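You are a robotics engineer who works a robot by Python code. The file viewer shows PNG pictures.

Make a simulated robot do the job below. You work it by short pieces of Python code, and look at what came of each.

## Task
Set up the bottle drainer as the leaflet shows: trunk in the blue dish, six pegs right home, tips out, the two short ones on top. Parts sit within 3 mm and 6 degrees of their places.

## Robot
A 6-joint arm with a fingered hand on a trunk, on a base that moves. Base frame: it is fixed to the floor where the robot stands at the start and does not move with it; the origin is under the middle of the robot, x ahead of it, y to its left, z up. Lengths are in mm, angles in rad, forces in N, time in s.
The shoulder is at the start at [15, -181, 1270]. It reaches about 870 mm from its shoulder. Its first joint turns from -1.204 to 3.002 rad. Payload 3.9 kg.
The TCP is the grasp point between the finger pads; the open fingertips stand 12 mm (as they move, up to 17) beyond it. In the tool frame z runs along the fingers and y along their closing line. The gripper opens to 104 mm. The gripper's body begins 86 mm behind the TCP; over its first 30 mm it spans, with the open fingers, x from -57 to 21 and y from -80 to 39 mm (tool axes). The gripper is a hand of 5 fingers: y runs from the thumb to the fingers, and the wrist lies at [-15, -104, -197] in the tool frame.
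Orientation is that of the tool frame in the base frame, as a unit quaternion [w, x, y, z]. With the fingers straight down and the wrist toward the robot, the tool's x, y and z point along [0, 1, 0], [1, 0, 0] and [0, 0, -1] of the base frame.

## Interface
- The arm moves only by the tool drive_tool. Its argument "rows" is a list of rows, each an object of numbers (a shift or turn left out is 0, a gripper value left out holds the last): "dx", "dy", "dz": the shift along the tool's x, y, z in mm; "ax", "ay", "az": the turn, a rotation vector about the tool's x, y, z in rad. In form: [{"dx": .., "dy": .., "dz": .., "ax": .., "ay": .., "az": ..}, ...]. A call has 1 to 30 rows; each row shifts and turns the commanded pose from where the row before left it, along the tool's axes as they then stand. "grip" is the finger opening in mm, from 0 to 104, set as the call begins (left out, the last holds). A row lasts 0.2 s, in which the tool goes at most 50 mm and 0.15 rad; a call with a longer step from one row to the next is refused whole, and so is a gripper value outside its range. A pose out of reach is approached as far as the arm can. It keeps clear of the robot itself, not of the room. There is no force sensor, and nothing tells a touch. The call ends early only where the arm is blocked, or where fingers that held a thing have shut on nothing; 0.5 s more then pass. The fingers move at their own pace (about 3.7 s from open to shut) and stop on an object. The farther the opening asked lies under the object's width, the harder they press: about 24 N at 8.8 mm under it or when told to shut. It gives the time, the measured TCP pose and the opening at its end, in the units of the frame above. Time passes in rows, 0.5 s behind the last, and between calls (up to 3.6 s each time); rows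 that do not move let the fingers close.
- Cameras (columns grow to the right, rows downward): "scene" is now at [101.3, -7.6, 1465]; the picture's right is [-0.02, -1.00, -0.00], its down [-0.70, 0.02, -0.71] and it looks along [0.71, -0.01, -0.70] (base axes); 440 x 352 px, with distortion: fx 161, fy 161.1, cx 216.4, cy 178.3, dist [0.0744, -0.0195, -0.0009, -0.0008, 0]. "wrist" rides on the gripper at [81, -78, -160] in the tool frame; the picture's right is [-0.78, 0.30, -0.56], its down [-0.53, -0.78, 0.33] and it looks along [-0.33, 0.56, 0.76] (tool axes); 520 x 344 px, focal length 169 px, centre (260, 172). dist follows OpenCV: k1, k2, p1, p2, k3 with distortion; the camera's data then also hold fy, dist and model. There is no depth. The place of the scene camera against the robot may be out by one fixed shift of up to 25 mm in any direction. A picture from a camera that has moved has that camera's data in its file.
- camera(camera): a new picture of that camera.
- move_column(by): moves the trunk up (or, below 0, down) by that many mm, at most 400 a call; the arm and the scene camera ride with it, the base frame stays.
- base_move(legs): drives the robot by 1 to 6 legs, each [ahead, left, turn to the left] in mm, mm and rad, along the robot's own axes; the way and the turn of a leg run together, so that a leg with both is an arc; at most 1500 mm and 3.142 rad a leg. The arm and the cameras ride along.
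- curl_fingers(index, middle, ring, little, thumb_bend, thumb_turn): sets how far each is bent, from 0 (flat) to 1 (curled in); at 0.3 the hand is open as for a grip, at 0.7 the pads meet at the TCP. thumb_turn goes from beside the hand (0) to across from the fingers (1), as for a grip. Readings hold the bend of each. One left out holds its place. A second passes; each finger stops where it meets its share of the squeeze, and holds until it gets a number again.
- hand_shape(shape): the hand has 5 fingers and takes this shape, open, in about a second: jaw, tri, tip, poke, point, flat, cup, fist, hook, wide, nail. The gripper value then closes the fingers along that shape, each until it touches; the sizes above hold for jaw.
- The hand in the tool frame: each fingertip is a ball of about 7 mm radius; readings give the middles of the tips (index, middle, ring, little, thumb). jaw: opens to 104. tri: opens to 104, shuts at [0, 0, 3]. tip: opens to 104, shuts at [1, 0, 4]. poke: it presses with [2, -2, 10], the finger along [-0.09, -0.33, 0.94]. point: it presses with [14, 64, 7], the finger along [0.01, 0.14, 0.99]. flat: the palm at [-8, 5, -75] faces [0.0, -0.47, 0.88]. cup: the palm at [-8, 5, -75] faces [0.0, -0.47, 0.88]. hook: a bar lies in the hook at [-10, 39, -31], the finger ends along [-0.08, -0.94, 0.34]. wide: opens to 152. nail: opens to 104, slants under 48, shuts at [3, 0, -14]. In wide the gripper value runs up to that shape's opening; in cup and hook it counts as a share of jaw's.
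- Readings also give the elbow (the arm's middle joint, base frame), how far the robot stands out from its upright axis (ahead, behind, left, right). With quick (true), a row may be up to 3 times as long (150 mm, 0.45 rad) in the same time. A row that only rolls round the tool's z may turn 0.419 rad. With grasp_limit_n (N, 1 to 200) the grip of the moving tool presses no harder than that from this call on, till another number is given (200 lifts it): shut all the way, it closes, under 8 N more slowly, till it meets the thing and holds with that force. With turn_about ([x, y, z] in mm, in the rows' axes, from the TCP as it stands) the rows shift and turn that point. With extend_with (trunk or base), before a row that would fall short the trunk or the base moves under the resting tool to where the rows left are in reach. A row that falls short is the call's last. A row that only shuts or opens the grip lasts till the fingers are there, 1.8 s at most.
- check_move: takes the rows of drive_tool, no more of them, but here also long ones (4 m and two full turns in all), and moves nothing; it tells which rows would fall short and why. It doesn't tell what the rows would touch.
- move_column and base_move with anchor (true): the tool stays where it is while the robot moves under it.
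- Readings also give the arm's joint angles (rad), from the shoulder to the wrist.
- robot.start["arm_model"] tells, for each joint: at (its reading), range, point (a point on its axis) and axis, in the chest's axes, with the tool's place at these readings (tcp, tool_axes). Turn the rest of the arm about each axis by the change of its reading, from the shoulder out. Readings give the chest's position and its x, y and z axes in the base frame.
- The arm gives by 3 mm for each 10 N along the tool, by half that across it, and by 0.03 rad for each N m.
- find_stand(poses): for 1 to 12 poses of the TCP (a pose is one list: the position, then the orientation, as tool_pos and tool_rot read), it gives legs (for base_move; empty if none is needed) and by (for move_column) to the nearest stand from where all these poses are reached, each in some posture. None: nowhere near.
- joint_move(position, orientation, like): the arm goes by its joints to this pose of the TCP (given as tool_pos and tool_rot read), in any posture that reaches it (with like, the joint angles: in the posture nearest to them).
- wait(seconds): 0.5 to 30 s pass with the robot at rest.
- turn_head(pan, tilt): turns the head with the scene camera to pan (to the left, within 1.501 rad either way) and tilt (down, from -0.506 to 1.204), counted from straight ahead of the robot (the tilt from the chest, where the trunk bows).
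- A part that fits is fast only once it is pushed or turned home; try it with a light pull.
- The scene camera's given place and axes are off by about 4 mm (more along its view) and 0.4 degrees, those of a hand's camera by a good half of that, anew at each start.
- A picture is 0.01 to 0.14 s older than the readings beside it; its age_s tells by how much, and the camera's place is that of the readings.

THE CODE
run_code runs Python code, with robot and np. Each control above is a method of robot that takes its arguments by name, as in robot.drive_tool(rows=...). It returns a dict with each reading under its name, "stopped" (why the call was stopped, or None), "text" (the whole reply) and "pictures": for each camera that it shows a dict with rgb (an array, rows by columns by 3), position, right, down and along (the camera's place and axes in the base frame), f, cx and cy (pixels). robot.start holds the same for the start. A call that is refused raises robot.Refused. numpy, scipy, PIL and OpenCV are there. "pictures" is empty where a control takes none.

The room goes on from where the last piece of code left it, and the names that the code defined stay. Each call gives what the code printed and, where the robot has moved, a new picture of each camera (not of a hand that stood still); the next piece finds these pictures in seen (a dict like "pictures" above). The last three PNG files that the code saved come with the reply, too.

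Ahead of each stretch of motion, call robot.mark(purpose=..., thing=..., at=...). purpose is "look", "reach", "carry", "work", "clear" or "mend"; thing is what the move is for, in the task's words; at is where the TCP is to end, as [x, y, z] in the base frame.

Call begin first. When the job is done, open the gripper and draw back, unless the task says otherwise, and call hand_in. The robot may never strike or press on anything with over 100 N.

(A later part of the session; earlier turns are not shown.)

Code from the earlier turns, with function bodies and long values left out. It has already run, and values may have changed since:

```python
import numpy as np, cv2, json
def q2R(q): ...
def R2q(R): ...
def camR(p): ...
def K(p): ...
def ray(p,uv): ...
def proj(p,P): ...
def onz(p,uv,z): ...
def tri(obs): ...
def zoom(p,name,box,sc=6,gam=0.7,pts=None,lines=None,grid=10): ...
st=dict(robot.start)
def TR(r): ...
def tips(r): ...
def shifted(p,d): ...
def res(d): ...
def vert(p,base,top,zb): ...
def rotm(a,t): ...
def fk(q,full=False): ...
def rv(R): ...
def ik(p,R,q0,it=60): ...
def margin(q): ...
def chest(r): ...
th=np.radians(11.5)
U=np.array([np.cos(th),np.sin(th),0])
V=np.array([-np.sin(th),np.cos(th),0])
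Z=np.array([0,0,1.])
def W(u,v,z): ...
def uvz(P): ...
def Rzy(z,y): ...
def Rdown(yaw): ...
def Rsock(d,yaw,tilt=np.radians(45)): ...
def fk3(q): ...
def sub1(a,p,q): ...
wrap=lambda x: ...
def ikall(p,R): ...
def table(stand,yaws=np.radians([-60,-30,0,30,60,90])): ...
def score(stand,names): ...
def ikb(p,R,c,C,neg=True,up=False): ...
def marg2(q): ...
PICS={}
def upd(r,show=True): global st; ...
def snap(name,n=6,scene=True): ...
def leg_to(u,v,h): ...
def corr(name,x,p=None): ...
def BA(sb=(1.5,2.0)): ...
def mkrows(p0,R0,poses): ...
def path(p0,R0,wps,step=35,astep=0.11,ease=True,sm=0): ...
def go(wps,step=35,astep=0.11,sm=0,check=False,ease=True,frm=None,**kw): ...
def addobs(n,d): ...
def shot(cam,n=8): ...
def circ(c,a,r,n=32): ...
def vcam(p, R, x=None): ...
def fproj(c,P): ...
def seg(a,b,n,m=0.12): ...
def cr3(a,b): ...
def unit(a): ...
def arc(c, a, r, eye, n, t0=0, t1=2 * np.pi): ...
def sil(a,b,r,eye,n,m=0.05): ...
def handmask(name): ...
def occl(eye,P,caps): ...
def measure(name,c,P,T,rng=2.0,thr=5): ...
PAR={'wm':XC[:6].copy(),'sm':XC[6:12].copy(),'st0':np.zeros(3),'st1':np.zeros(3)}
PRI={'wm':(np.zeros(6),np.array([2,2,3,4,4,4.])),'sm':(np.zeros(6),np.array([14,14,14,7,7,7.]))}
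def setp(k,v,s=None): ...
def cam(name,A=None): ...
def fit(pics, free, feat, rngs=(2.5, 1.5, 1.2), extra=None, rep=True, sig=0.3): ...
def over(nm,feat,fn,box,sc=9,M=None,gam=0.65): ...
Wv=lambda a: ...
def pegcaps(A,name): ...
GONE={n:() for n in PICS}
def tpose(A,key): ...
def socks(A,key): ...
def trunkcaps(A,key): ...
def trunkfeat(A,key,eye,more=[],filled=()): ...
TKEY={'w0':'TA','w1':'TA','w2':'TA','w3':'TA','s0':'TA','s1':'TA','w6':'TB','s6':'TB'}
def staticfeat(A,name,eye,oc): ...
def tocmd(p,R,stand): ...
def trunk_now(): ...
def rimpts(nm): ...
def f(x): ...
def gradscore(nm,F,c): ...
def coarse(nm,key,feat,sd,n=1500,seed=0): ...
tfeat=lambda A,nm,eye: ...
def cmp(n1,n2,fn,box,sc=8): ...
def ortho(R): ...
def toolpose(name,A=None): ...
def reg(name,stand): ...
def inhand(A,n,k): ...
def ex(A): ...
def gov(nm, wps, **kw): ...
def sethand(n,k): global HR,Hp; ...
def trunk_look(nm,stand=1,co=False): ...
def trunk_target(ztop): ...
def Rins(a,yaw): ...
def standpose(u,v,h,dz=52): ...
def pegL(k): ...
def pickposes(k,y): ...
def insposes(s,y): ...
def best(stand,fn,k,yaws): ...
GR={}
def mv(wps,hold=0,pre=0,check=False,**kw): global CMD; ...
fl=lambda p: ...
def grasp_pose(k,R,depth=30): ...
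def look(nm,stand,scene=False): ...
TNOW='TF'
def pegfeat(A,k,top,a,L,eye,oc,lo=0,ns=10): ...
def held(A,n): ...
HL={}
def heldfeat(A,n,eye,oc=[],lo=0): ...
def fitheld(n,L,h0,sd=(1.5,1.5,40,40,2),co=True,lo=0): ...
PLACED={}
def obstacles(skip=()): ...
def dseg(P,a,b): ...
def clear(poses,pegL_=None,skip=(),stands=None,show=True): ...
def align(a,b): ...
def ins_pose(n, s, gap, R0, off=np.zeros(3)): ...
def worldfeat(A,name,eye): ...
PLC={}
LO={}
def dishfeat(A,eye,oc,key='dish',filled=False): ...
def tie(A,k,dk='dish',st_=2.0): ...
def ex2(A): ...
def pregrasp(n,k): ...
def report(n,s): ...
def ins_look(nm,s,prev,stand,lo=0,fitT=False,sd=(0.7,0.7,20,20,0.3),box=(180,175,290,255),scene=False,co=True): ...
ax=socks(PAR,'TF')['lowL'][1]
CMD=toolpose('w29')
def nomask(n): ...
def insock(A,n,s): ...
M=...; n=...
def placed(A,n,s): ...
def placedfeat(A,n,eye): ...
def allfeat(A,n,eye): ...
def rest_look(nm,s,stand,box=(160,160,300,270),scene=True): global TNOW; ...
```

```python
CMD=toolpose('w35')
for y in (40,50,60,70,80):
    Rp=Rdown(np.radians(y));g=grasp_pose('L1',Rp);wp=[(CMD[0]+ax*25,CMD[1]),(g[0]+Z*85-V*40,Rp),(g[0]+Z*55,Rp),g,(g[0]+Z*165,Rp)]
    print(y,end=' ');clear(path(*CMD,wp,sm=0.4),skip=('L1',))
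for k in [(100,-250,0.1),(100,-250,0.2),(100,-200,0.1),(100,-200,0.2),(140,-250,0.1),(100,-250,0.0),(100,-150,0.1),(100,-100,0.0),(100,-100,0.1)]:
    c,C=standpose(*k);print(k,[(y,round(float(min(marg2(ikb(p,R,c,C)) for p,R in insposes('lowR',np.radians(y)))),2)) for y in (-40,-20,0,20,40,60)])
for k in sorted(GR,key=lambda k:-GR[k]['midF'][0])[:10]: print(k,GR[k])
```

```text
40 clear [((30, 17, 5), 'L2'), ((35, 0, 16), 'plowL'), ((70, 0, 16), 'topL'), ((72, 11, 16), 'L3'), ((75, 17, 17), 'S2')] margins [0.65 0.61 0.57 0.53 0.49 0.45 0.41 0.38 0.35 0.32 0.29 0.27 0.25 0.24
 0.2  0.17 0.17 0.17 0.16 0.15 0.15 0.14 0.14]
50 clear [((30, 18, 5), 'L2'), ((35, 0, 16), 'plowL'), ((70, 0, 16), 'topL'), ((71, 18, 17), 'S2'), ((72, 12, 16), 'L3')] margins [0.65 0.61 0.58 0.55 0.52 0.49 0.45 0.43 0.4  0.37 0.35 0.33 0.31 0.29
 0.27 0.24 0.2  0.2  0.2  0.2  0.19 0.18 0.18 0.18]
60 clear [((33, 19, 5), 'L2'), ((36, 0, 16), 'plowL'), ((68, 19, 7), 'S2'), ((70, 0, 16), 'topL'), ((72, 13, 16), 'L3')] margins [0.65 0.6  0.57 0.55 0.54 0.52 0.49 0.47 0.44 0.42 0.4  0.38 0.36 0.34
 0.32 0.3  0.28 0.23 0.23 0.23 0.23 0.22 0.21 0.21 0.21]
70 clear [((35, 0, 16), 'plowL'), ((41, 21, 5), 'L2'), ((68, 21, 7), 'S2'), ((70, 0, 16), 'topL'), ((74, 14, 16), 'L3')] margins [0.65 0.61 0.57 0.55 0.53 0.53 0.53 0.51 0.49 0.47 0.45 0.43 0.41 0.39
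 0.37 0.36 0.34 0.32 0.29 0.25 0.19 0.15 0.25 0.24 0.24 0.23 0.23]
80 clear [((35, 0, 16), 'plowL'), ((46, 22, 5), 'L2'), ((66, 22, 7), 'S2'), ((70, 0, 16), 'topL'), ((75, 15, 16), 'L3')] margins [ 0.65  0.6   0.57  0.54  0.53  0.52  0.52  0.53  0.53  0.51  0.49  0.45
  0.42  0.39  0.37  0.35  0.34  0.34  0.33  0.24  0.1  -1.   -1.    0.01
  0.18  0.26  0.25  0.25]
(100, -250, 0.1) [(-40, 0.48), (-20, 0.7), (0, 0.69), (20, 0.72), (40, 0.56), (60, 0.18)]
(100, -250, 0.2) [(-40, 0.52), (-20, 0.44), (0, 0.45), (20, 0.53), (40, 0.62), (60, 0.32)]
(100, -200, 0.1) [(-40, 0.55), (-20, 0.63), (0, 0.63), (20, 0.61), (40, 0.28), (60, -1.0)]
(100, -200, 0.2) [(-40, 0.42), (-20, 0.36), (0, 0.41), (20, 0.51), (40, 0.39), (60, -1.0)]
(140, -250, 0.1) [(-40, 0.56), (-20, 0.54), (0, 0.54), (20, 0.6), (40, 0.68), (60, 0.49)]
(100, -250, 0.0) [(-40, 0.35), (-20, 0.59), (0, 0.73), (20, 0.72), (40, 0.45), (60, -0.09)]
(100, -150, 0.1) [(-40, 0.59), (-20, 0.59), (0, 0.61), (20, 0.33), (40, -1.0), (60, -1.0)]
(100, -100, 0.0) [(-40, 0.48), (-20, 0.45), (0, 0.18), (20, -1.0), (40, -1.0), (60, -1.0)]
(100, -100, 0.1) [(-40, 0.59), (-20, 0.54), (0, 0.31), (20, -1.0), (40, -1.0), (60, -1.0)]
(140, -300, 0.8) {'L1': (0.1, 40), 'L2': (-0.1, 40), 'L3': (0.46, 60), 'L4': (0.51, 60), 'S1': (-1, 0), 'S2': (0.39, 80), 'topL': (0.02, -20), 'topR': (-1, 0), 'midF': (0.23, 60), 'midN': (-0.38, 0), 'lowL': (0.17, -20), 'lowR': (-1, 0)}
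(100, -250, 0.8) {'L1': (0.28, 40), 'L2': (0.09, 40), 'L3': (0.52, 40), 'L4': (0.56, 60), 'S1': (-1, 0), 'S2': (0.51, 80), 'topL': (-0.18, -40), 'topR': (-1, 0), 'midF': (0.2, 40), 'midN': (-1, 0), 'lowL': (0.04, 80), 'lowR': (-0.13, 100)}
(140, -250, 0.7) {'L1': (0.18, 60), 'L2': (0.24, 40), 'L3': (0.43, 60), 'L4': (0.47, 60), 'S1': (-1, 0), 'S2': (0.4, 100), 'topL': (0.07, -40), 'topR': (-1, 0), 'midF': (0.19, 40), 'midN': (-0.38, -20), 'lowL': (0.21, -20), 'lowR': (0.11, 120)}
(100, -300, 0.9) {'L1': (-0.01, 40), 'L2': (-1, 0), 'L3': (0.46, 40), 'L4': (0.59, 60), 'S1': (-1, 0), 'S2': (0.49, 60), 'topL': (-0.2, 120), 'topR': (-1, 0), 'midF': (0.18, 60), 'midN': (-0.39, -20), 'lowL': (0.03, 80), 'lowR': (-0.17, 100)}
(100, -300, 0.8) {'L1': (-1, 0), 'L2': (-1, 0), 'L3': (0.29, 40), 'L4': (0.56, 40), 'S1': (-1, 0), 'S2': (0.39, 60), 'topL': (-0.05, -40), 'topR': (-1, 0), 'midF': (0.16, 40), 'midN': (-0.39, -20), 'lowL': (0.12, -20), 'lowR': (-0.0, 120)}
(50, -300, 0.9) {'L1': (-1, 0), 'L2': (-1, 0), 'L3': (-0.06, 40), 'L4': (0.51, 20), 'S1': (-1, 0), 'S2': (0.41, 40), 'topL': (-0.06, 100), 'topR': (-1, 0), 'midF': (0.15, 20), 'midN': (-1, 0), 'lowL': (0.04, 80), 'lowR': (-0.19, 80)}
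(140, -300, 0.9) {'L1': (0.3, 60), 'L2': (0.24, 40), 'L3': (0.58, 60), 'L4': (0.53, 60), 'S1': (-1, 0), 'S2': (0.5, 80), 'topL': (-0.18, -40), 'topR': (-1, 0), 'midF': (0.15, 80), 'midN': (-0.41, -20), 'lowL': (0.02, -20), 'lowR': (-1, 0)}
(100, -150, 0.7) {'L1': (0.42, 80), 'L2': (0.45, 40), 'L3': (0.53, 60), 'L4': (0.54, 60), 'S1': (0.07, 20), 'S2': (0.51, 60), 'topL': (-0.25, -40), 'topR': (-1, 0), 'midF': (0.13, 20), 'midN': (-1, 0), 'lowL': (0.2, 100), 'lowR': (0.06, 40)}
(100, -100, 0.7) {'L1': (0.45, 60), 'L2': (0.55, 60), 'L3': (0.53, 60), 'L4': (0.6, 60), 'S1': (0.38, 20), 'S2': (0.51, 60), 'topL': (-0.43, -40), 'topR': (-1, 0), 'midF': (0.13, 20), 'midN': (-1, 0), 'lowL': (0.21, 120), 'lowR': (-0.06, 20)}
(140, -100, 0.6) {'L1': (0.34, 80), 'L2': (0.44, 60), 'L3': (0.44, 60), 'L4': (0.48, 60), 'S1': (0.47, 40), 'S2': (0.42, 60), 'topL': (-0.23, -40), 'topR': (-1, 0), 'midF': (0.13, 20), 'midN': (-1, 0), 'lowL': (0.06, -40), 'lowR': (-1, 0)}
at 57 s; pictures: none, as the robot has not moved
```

```python
GP=np.array([-0.6,0.4,4.])
def pick_look(nm,k,stand,first=False):
    n=look(nm,stand);PLC[n]=dict(PLACED)
    if first:
        PRI['st%d'%stand]=(np.zeros(3),np.array([3,3,4.]));fit([n],['st%d'%stand],worldfeat,rngs=(3,2),rep=False)
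    M=fit([n],['n'+n]+(['st%d'%stand] if first else []),worldfeat,rngs=(2,1.2,1.0),rep=2)
    t,R=toolpose(n);top,a,L=pegcaps(PAR,n)[k];print('peg in tool',R.T@(top-a*30-t),R.T@a,'vis-cmd',uvz(t-CMD[0]).round(1),st['fingertips'])
    over(n,worldfeat,'a.png',(120,110,320,290),6,M);return n
Rp=Rdown(np.radians(55));g=grasp_pose('L1',Rp)
robot.mark(purpose='reach',thing='long peg',at=fl(g[0]))
wp=[(CMD[0]+ax*25,CMD[1]),(g[0]+Z*85-V*40,Rp),(g[0]+Z*55,Rp)]
mv(wp,sm=0.4,step=42,astep=0.13,check=True);mv(wp,sm=0.4,step=42,astep=0.13,hold=1)
n=pick_look('36','L1',1)
```

```text
16 every row is in reach

t 62.0 stop None tcp uvz [681.994 158.515 953.2  ] gap 35.3 q [0.843, -0.257, 0.0, 0.967, 0.236, -1.323, -0.707] base [24.1, 110.4, 0.305]
   rows 17 reading-cmd [-2.2  2.  -1.6] [-2.  0.  3.]
w36:215/0.18
nw36 [-0.24  1.6  -0.39 -1.41 -2.32  0.91] +- [0.11 0.11 0.17 0.82 0.67 0.73]
peg in tool [-2.329 -1.478 57.65 ] [-0.002 -0.003 -1.   ] vis-cmd [-0.3  2.7 -1.4] [[9.8, 24.2, 3.5], [-9.7, 24.4, 4.1], [-25.1, -7.3, -56.2], [-36.6, -9.3, -62.0], [-0.2, -25.6, 2.9]]
at 62 s; pictures: scene, wrist, a.png
```

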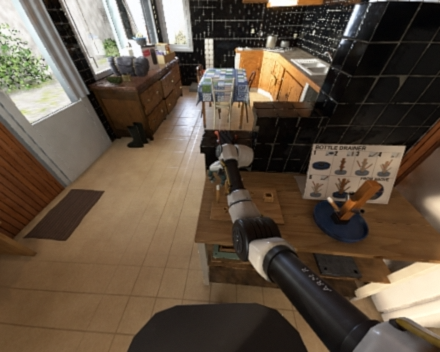

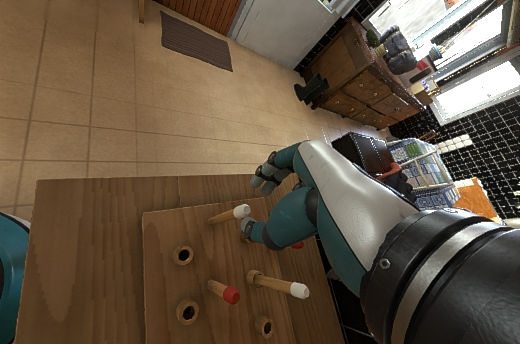

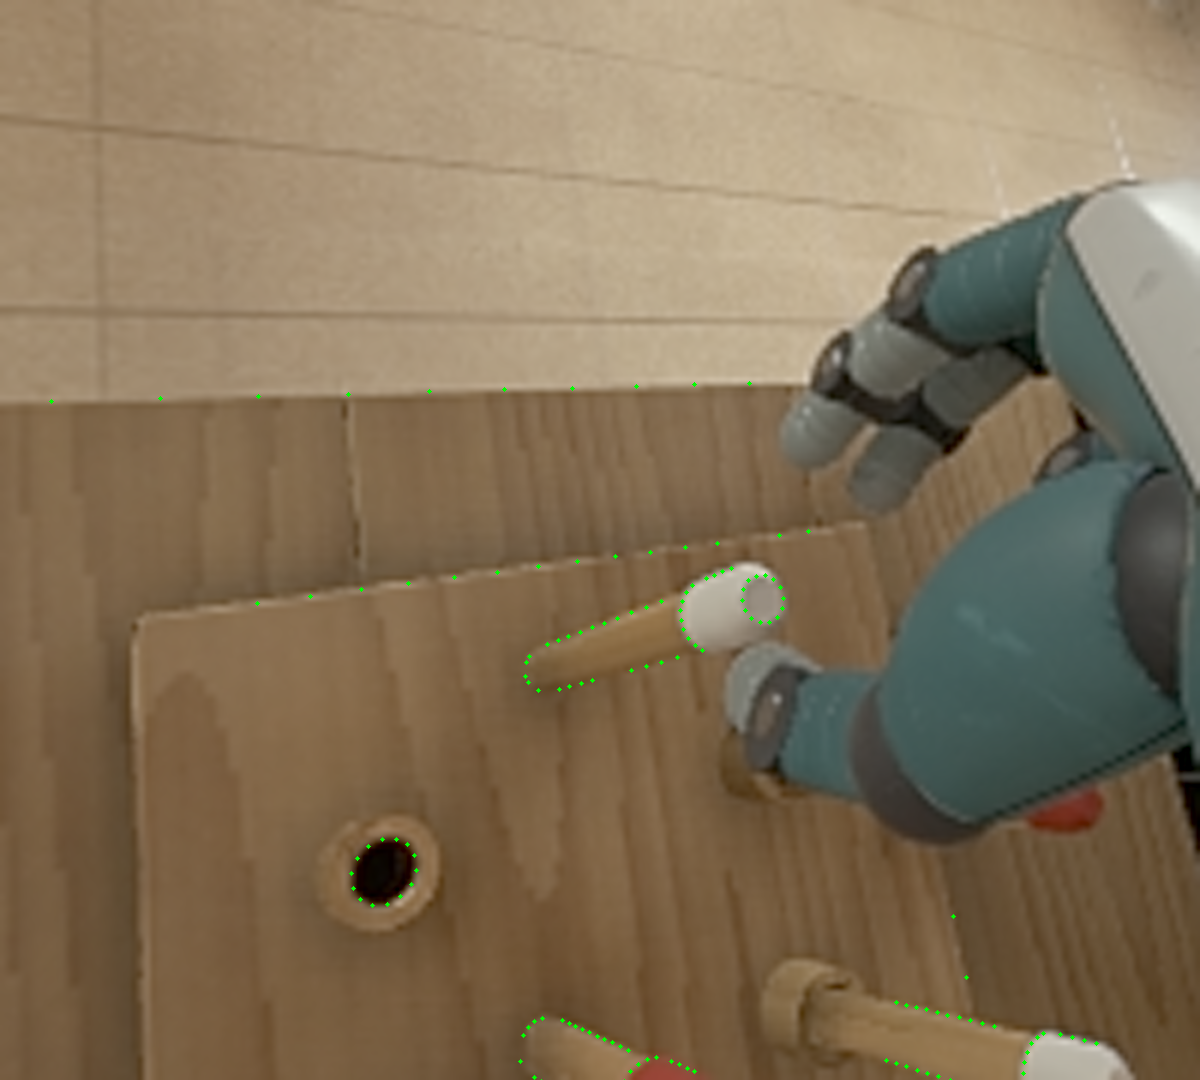

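```python
def descend_grip(nm,nm2,prev,k,stand,Rp,force=9):
    global CMD
    CMD=toolpose(prev);g=grasp_pose(k,Rp)
    mv([(g[0]+Z*35,Rp),g],step=22,grip=26,hold=1)
    n=pick_look(nm,k,stand);t,R=toolpose(n);top,a,L=pegcaps(PAR,n)[k];e=R.T@(top-a*30-t)-GP;CMD=(t,R)
    if np.linalg.norm(e[:2])>1.3:
        mv([(t+R@[e[0],e[1],0],R)],ease=False)
    upd(robot.drive_tool(rows=[{}],grip=0,grasp_limit_n=force))
    return pick_look(nm2,k,stand)
n=descend_grip('37','38','w36','L1',1,Rp)
d0=pregrasp(n,'L1');M=fitheld(n,pegL('L'),[-0.6,0.6,0,0,d0],sd=(2,2,30,30,0.4));over(n,heldfeat,'a.png',(200,165,295,245),12,M)
```

```text
t 63.1 stop None tcp uvz [681.162 155.929 899.7  ] gap 26.7 q [0.836, -0.237, 0.0, 0.813, 0.271, -1.169, -0.764] base [24.1, 110.4, 0.305]
   rows 5 reading-cmd [-3.  -0.6 -0.1] [-2.  2.  5.]
w37:189/0.16
nw37 [ 0.8   1.17  0.76 -0.98 -1.99  0.1 ] +- [0.11 0.08 0.13 0.87 0.91 0.73]
peg in tool [-1.487  1.14   4.064] [ 0.    -0.004 -1.   ] vis-cmd [-1.1 -0.1  0.1] [[7.7, 20.0, 3.8], [-9.0, 20.4, 4.4], [-25.1, -7.3, -56.2], [-36.1, -8.4, -62.4], [-0.3, -21.1, 3.4]]
t 65.1 stop None tcp uvz [681.22  155.713 900.   ] gap 8.9 q [0.834, -0.237, 0.0, 0.815, 0.269, -1.169, -0.764] base [24.1, 110.4, 0.305]
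w38:171/0.18
nw38 [ 0.66  1.27 -0.14 -1.5  -3.71 -0.22] +- [0.13 0.09 0.13 0.92 0.98 0.76]
peg in tool [-1.55   1.137  3.473] [-0.003 -0.003 -1.   ] vis-cmd [-0.1  0.  -0.6] [[8.1, 5.8, 3.3], [-9.3, 10.3, 3.5], [-25.6, -7.6, -59.6], [-35.8, -6.7, -65.9], [-0.4, -13.4, 2.5]]
pre-grasp top in tool [ -1.626   1.047 -26.527] [-0.003 -0.003 -1.   ]
w38:40/0.24
hw38 [-2.45 -0.   45.95  8.6  30.72] +- [0.26 0.25 4.75 4.97 0.39]
end in tool [  2.283   0.882 107.077]
at 65 s; pictures: scene, wrist, a.png
```

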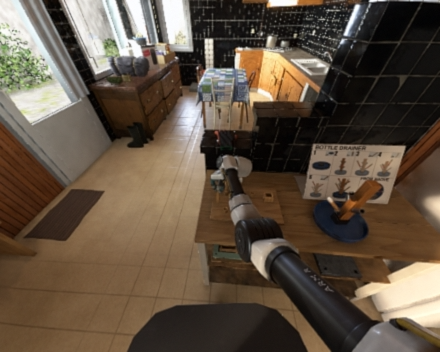

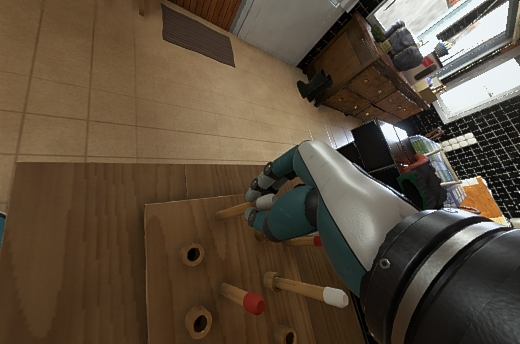

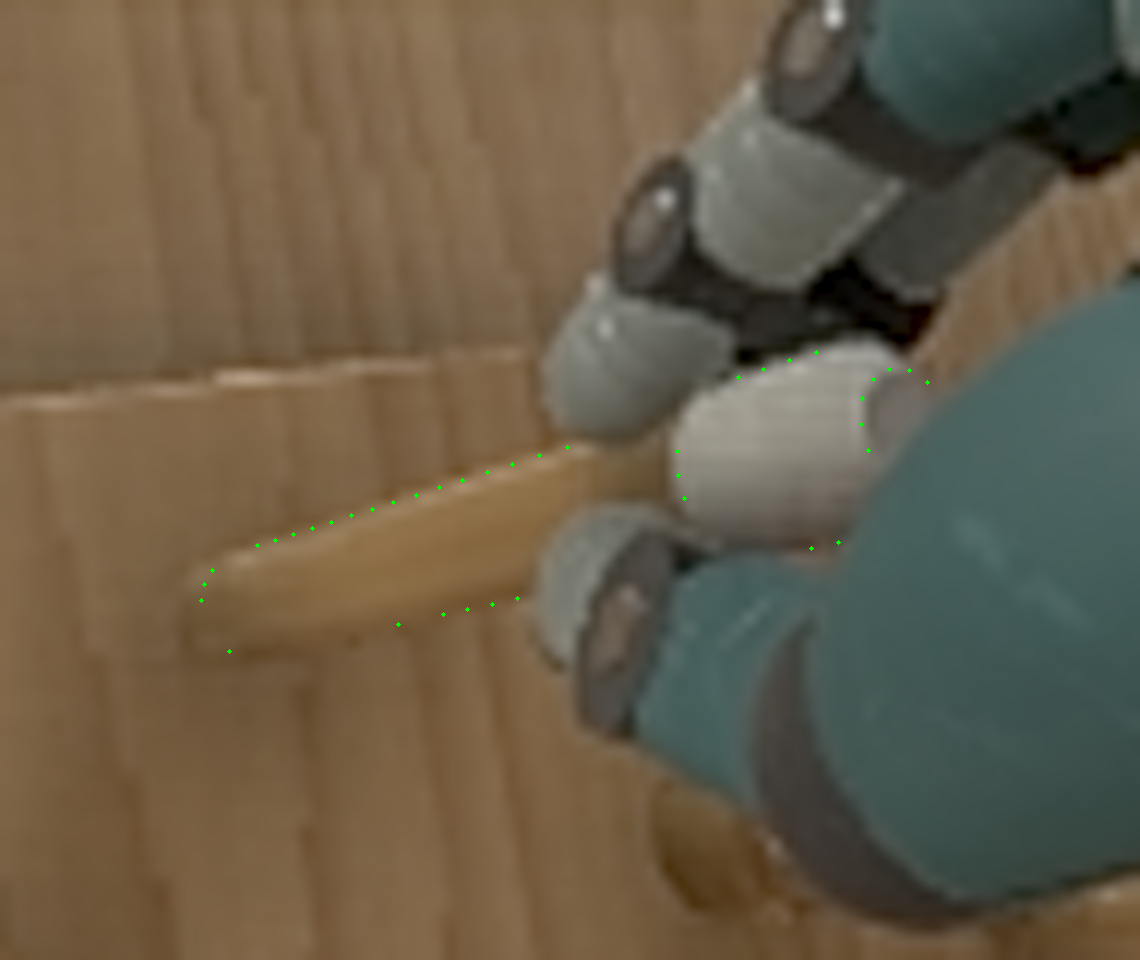

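```python
GONE_NOW=('L4','L1')
def basepath(stand,pose,n=8):
    lg=leg_to(*stand);x,y,a=st['robot x, y, heading'];b0=np.array([x,y,0]);c,C=chest(st);out=[];ss=[]
    for f in np.linspace(0,1,n+1)[1:]:
        d=lg[2]*f;A=np.array([[np.sin(d),-(1-np.cos(d))],[1-np.cos(d),np.sin(d)]])/lg[2] if abs(lg[2])>1e-4 else np.eye(2)*f
        b=b0+rotm(Z,a)@np.r_[A@lg[:2],0];Rz=rotm(Z,d);out.append((b+Rz@(pose[0]-b0),Rz@pose[1]));ss.append((b+Rz@(c-b0),Rz@C))
    return out,ss
CMD=toolpose('w38');SB=(100,-200,0.1);m_,a_=socks(PAR,TNOW)['lowR']
wp1=[(CMD[0]+Z*150,CMD[1]),(W(685,-20,1080),Rdown(np.radians(20)))]
clear(path(*CMD,wp1,sm=0.5),134)
ps,ss=basepath(SB,wp1[-1]);clear(ps,134,stands=ss);print(uvz(ps[-1][0]))
Ri=Rins(a_,np.radians(5));tg=ins_pose('w38','lowR',30,Ri)
wp2=[(W(725,-500,1070),Rins(unit(a_+0.6*Z),np.radians(10))),(tg[0]+a_*25+U*15,tg[1]),tg];pp=path(*ps[-1],wp2,sm=0.5);clear(pp,134,stands=[ss[-1]]*len(pp))
mv(wp1,sm=0.5,check=True)
```

```text
clear [((15, 0, 29), 'table'), ((37, 0, 5), 'L2'), ((69, 7, 29), 'L3'), ((72, 0, 17), 'S2'), ((107, 0, 5), 'S1')] margins [0.22 0.21 0.21 0.2  0.21 0.24 0.27 0.25 0.24 0.23 0.23]
clear [((106, 7, 29), 'plowL'), ((109, 7, 7), 'trunk'), ((113, 7, 29), 'leaf'), ((115, 0, 29), 'L3'), ((116, 7, 28), 'topL')] margins [0.23 0.23 0.23 0.23 0.23 0.23 0.23 0.23]
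[ 738.839 -326.119 1080.   ]
clear [((28, 10, 29), 'lowR'), ((41, 7, 27), 'topR'), ((41, 10, 29), 'trunk'), ((44, 6, 29), 'midF'), ((55, 10, 29), 'midN')] margins [0.24 0.29 0.36 0.44 0.51 0.58 0.65 0.72 0.67 0.64 0.63]
11 every row is in reach
at 65 s; pictures: scene, wrist
```

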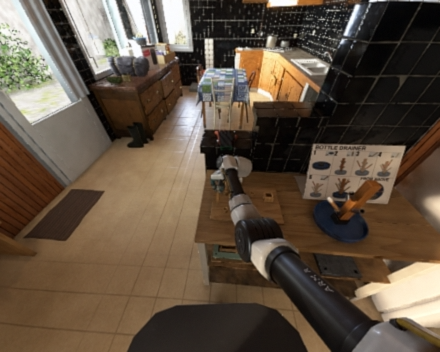

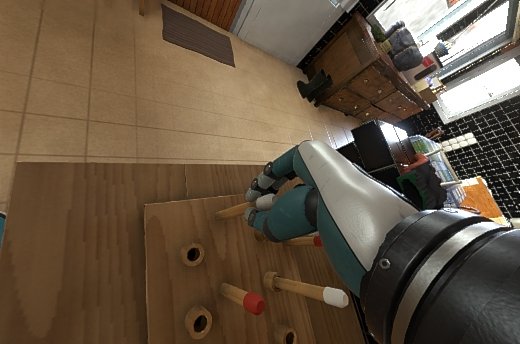

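```python
robot.mark(purpose='carry',thing='long peg',at=fl(m_+a_*77))
mv(wp1,sm=0.5)
upd(robot.base_move(legs=[leg_to(*SB)]));print(uvz(np.r_[st['robot x, y, heading'][:2],0]),st['robot x, y, heading'][2]-th)
def way_look(nm,prev,stand,first=False,box=(100,100,340,330)):
    n=look(nm,stand,True);PLC[n]=PLC['s'+nm]=dict(PLACED)
    if prev: fitheld(n,HL[prev],PAR['h'+prev],sd=(1.2,1.2,35,35,0.4))
    if first:
        PRI['st%d'%stand]=(np.zeros(3),np.array([3,3,4.]));fit([n],['st%d'%stand],worldfeat,rngs=(3,2),rep=False)
    M=fit([n],['n'+n]+(['st%d'%stand] if first else []),allfeat,rngs=(2,1.2,1.0),rep=2);print('tcp',uvz(toolpose(n)[0]),st['fingertips'])
    over(n,allfeat,'a.png',box,5,M);return n
n=way_look('39','w38',2,True)
```

```text
t 67.8 stop None tcp uvz [ 684.474  -21.902 1079.1  ] gap 8.0 q [0.794, -0.026, 0.0, 1.487, 0.119, -1.648, -0.176] base [24.1, 110.4, 0.305]
   rows 11 reading-cmd [-0.5 -1.9 -0.9] [ 5.  4. -1.]
t 70.7 stop None tcp uvz [ 739.731 -326.126 1078.8  ] gap 8.2 q [0.792, -0.024, 0.0, 1.492, 0.122, -1.642, -0.178] base [138.8, -171.8, 0.306]
[ 101.762 -196.023    0.   ] 0.1052871360206521
w39:52/0.17
hw39 [-2.67 -0.55 12.02 -8.7  30.72] +- [0.22 0.23 2.03 2.2  0.38]
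end in tool [ -1.425  -1.445 107.183]
w39:467/0.20
nw39 [-0.    0.04  0.74 -0.76 -0.73 -0.14] +- [0.59 0.59 0.14 0.39 0.42 1.55]
st2 [-0.09  0.92  0.35] +- [0.59 1.14 1.55]
tcp [ 740.596 -326.037 1079.239] [[9.1, 5.5, 3.0], [-9.8, 9.4, 4.1], [-25.5, -4.0, -65.0], [-37.5, -4.4, -69.0], [-0.3, -12.9, 2.2]]
at 71 s; pictures: scene, wrist, a.png
```

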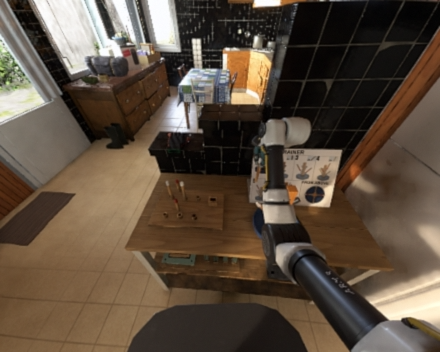

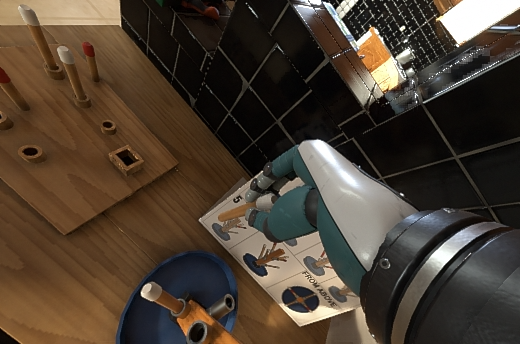

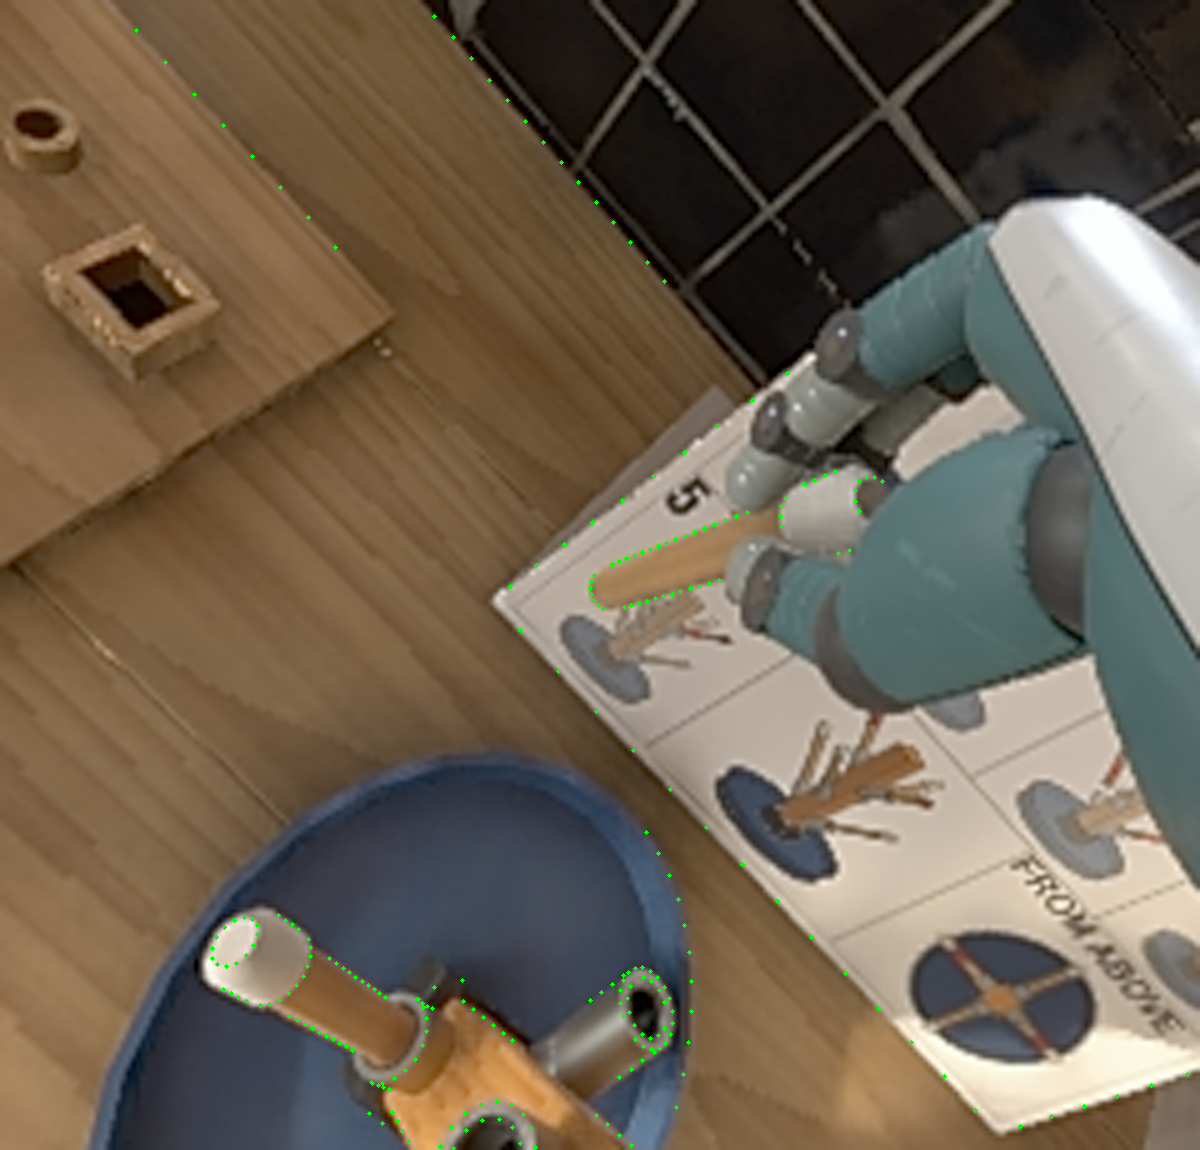

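```python
M=fit(['w35','w39'],['nw35','nw39','T35','plowL'],allfeat,rngs=(1.2,1.0),extra=lambda A:tie(A,'T35'))
CMD=toolpose('w39');m_,a_=socks(PAR,TNOW)['lowR'];tg=ins_pose('w39','lowR',25,Ri)
wp2=[(W(725,-500,1070),Rins(unit(a_+0.6*Z),np.radians(10))),(tg[0]+a_*28+U*15,tg[1]),tg]
cl=clear(path(*CMD,wp2,sm=0.5),134);mv(wp2,sm=0.5,check=True)
mv(wp2,sm=0.5,hold=1)
def ins_look(nm,s,prev,stand,lo=0,sd=(0.8,0.8,25,25,0.3),box=(175,165,290,260),scene=False,co=True):
    global TNOW
    n=look(nm,stand,scene);PLC[n]=PLC['s'+nm]=dict(PLACED);LO[n]=lo
    fitheld(n,HL[prev],PAR['h'+prev],sd=sd,lo=lo,co=co)
    k='T'+nm;setp(k,PAR[TNOW],[1,1,.3,4,4,6 if lo==0 else 25]);TKEY[n]=TKEY['s'+nm]=k;TNOW=k
    fit([n],['n'+n],worldfeat,rngs=(2,1.2),rep=False)
    e=(lambda A:np.r_[insock(A,n,s),tie(A,k,st_=8)]) if lo>=30 else (lambda A:tie(A,k,st_=3))
    M=fit([n],['n'+n,k,'h'+n],allfeat,rngs=(1.2,1.0),extra=e,rep=2);g=report(n,s);print(st['fingertips'][:2],st['fingertips'][4])
    over(n,allfeat,'a.png',box,11,M);return g
ins_look('40','lowR','w39',2)
```

```text
w35:195/0.25 w39:465/0.18
T35 [ 626.08 -437.88 1055.3     0.56    0.11   60.82] +- [0.19 0.26 0.21 1.17 0.91 1.8 ]
plowL [28.93 -6.37 39.37] +- [0.31 1.67 1.53]
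clear [((23, 10, 29), 'lowR'), ((35, 10, 29), 'trunk'), ((41, 7, 27), 'topR'), ((43, 6, 29), 'midF'), ((50, 10, 29), 'midN')] margins [0.25 0.3  0.36 0.44 0.52 0.59 0.68 0.71 0.65 0.62 0.62]
11 every row is in reach

t 73.4 stop None tcp uvz [ 632.995 -565.348  989.1  ] gap 5.7 q [0.206, 0.962, 0.0, 1.475, 1.606, -1.052, 0.045] base [138.8, -171.8, 0.306]
   rows 12 reading-cmd [-1.3  0.4  1.6] [ 0. -2. -1.]
w40:50/0.17
hw40 [ -2.51  -0.96 -28.89  43.42  30.73] +- [0.17 0.17 2.62 2.33 0.29]
end in tool [ -5.483   3.515 107.048]
w40:511/0.23
nw40 [ 0.11 -2.05 -0.41 -2.18 -1.3  -2.14] +- [0.19 0.14 0.16 0.31 0.6  0.29]
T40 [ 625.98 -437.28 1055.13   -2.7     2.24   61.88] +- [0.21 0.23 0.18 0.97 0.98 1.1 ]
hw40 [ -2.51  -0.96 -28.94  43.44  30.73] +- [0.17 0.17 2.63 2.33 0.29]
gap 26.18 lateral (tool xy) [-3.84  3.84] axis err mrad [-41.  58.] vis-cmd (tool) [ 0.7 -1.8 -0.9] [-3. -3.  0.]
[[9.1, 5.5, 3.0], [-9.8, 9.4, 4.1]] [-1.5, -13.1, 3.2]
at 73 s; pictures: scene, wrist, a.png
```

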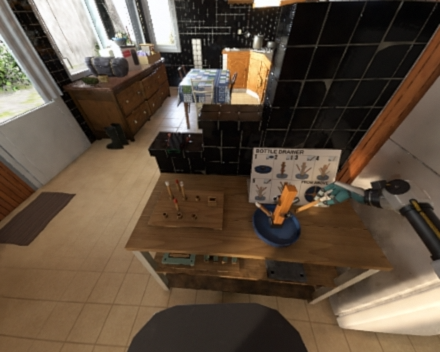

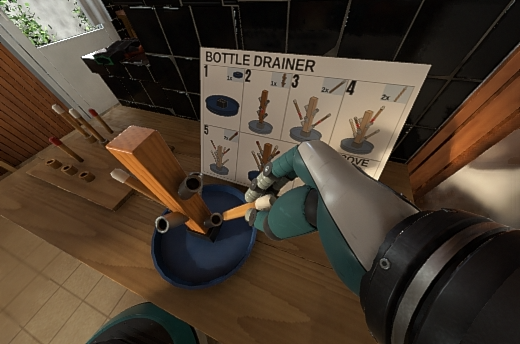

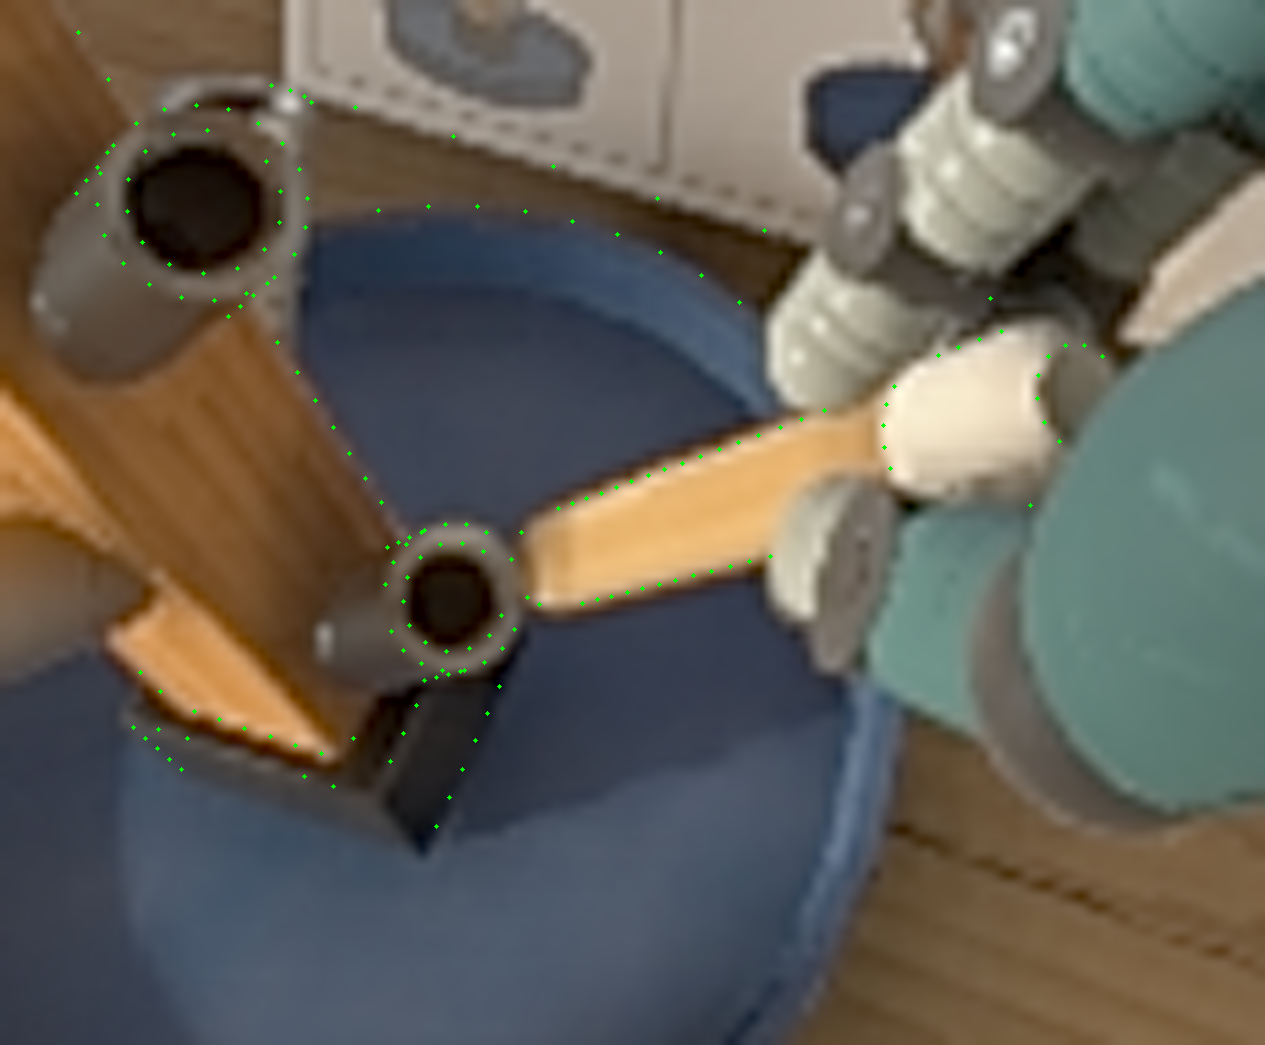

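```python
zoom(PICS['w40'],'a.png',(200,195,255,235),24,gam=0.55,grid=5)
s=shot('scene',10);s['rd']=dict(st);PICS['s40']=s;reg('s40',2);GONE['s40']=GONE_NOW
top,a=held(PAR,'w40')
zoom(cam('s40'),'b.png',(245,170,365,255),11,grid=0,pts=[top-a*134,top]+[m for m,_ in socks(PAR,TNOW).values()])
zoom(PICS['w40'],'c.png',(195,40,435,190),6,grid=0)
```

```text
at 73 s; pictures: a.png, b.png, c.png
```

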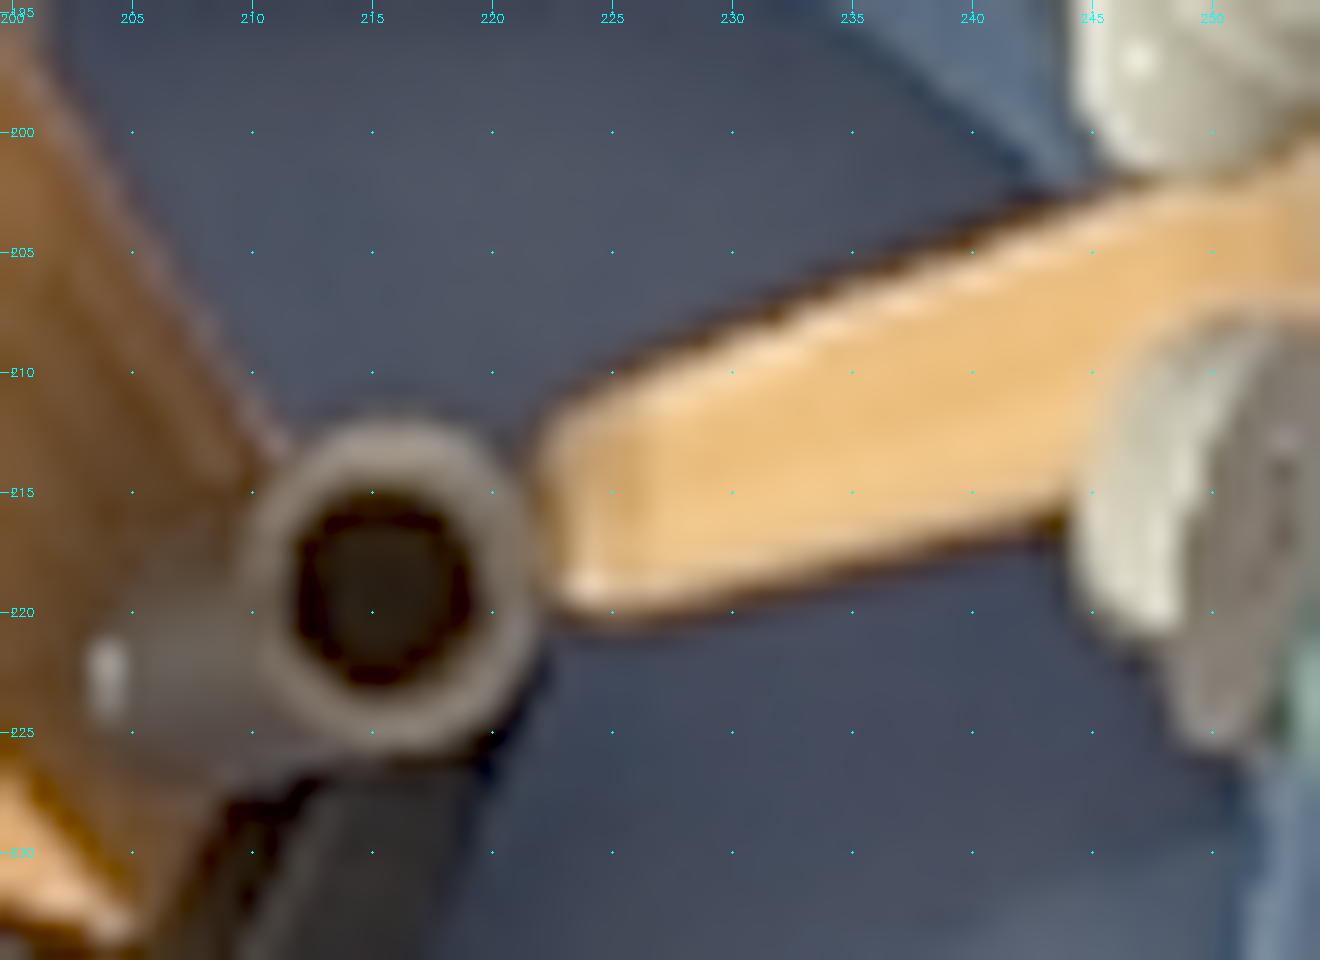

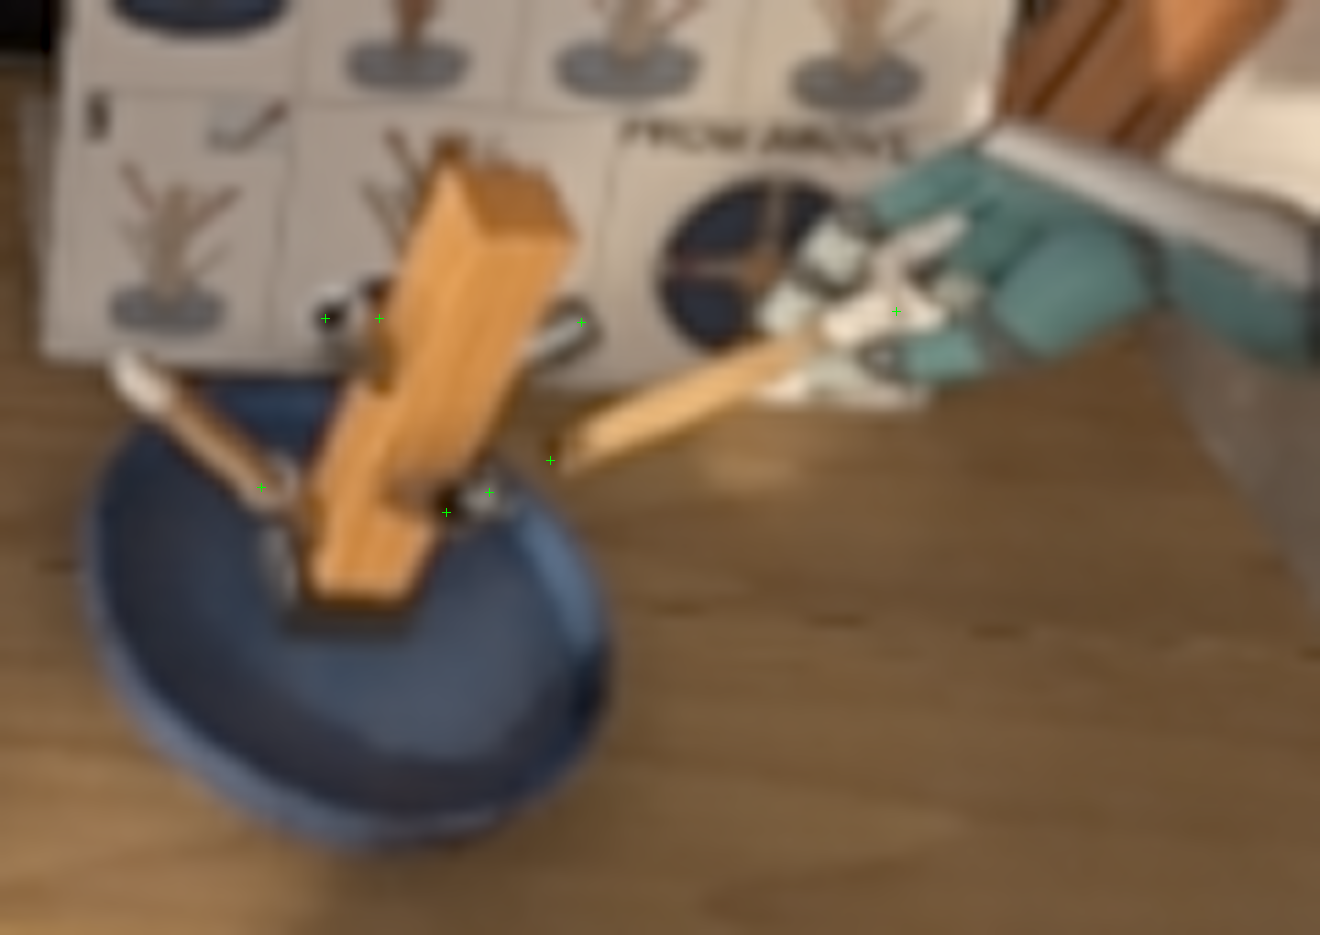

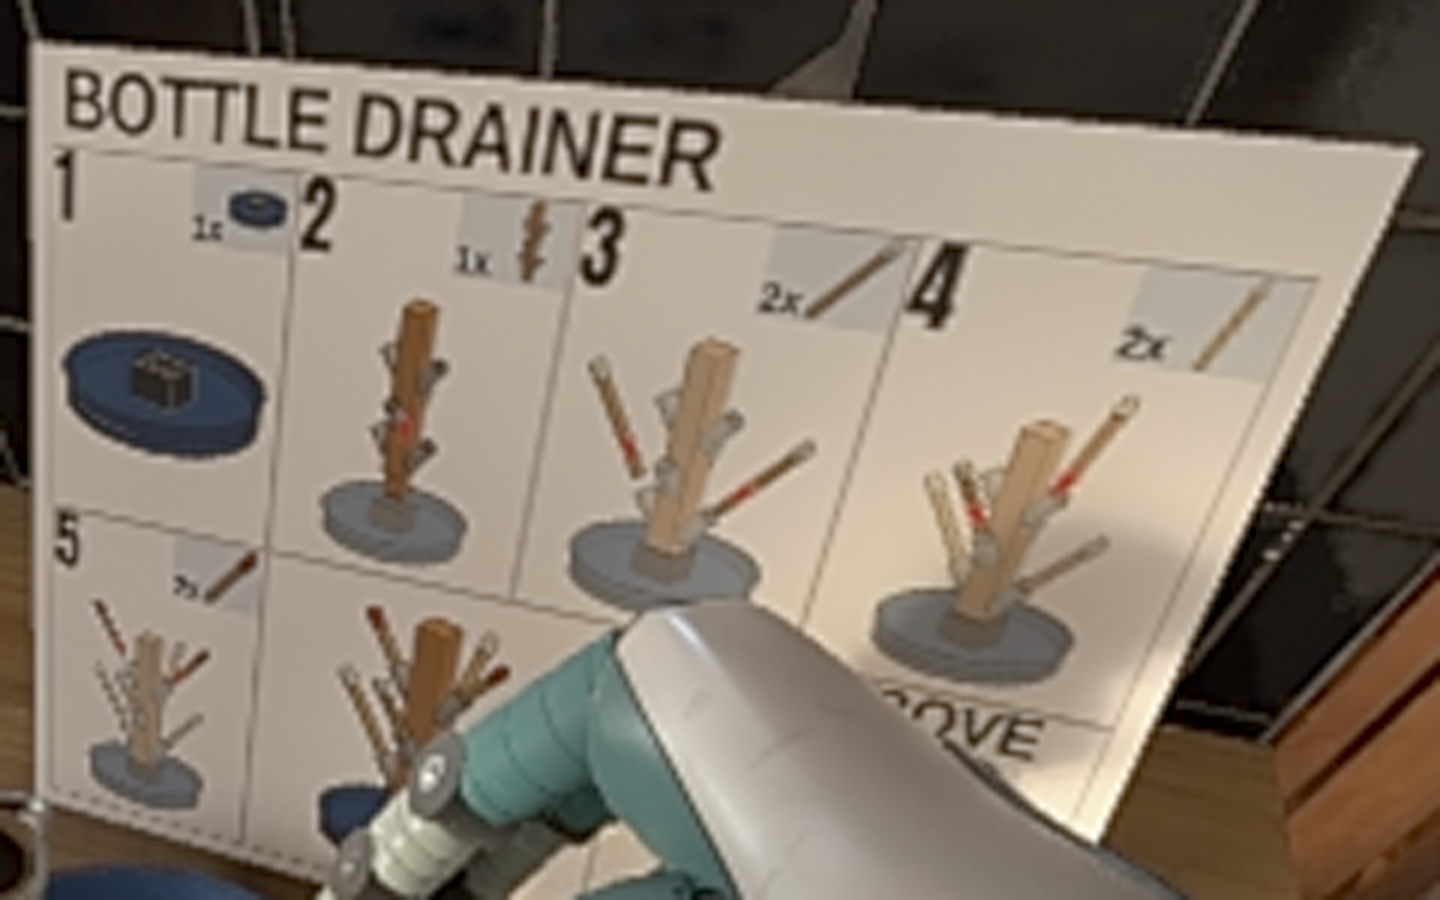

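```python
PAR['hw40'][2:4]=[-22,36];CMD=toolpose('w40')
mv([ins_pose('w40','lowR',16,CMD[1]),ins_pose('w40','lowR',6,CMD[1])],step=9,astep=0.04,hold=1)
ins_look('41','lowR','w40',2)
zoom(PICS['w41'],'b.png',(200,195,255,235),24,gam=0.55,grid=5)
```

```text
t 74.4 stop None tcp uvz [ 636.074 -553.729  972.1  ] gap 5.7 q [0.274, 0.881, 0.0, 1.396, 1.574, -1.147, 0.01] base [138.8, -171.8, 0.306]
   rows 5 reading-cmd [ 2.  -0.3 -0.8] [5. 3. 0.]
w41:52/0.17
hw41 [ -2.53  -0.83 -35.96  44.4   30.72] +- [0.17 0.17 1.97 1.91 0.29]
end in tool [ -6.232   3.747 107.021]
w41:440/0.23
nw41 [-0.39 -2.69  0.9   1.21 -0.55 -1.07] +- [0.17 0.13 0.16 0.32 0.58 0.3 ]
T41 [ 625.84 -437.13 1054.92   -2.48    1.24   62.17] +- [0.21 0.24 0.17 1.08 0.98 1.14]
hw41 [ -2.53  -0.83 -35.96  44.39  30.72] +- [0.17 0.17 1.97 1.91 0.29]
gap 6.93 lateral (tool xy) [-2.04  1.82] axis err mrad [-9.  8.] vis-cmd (tool) [-1.1  0.9 -0.7] [ 0.  5. -1.]
[[8.0, 4.9, 2.8], [-9.8, 9.4, 4.1]] [-1.5, -13.1, 3.2]
at 74 s; pictures: scene, wrist, a.png, b.png
```

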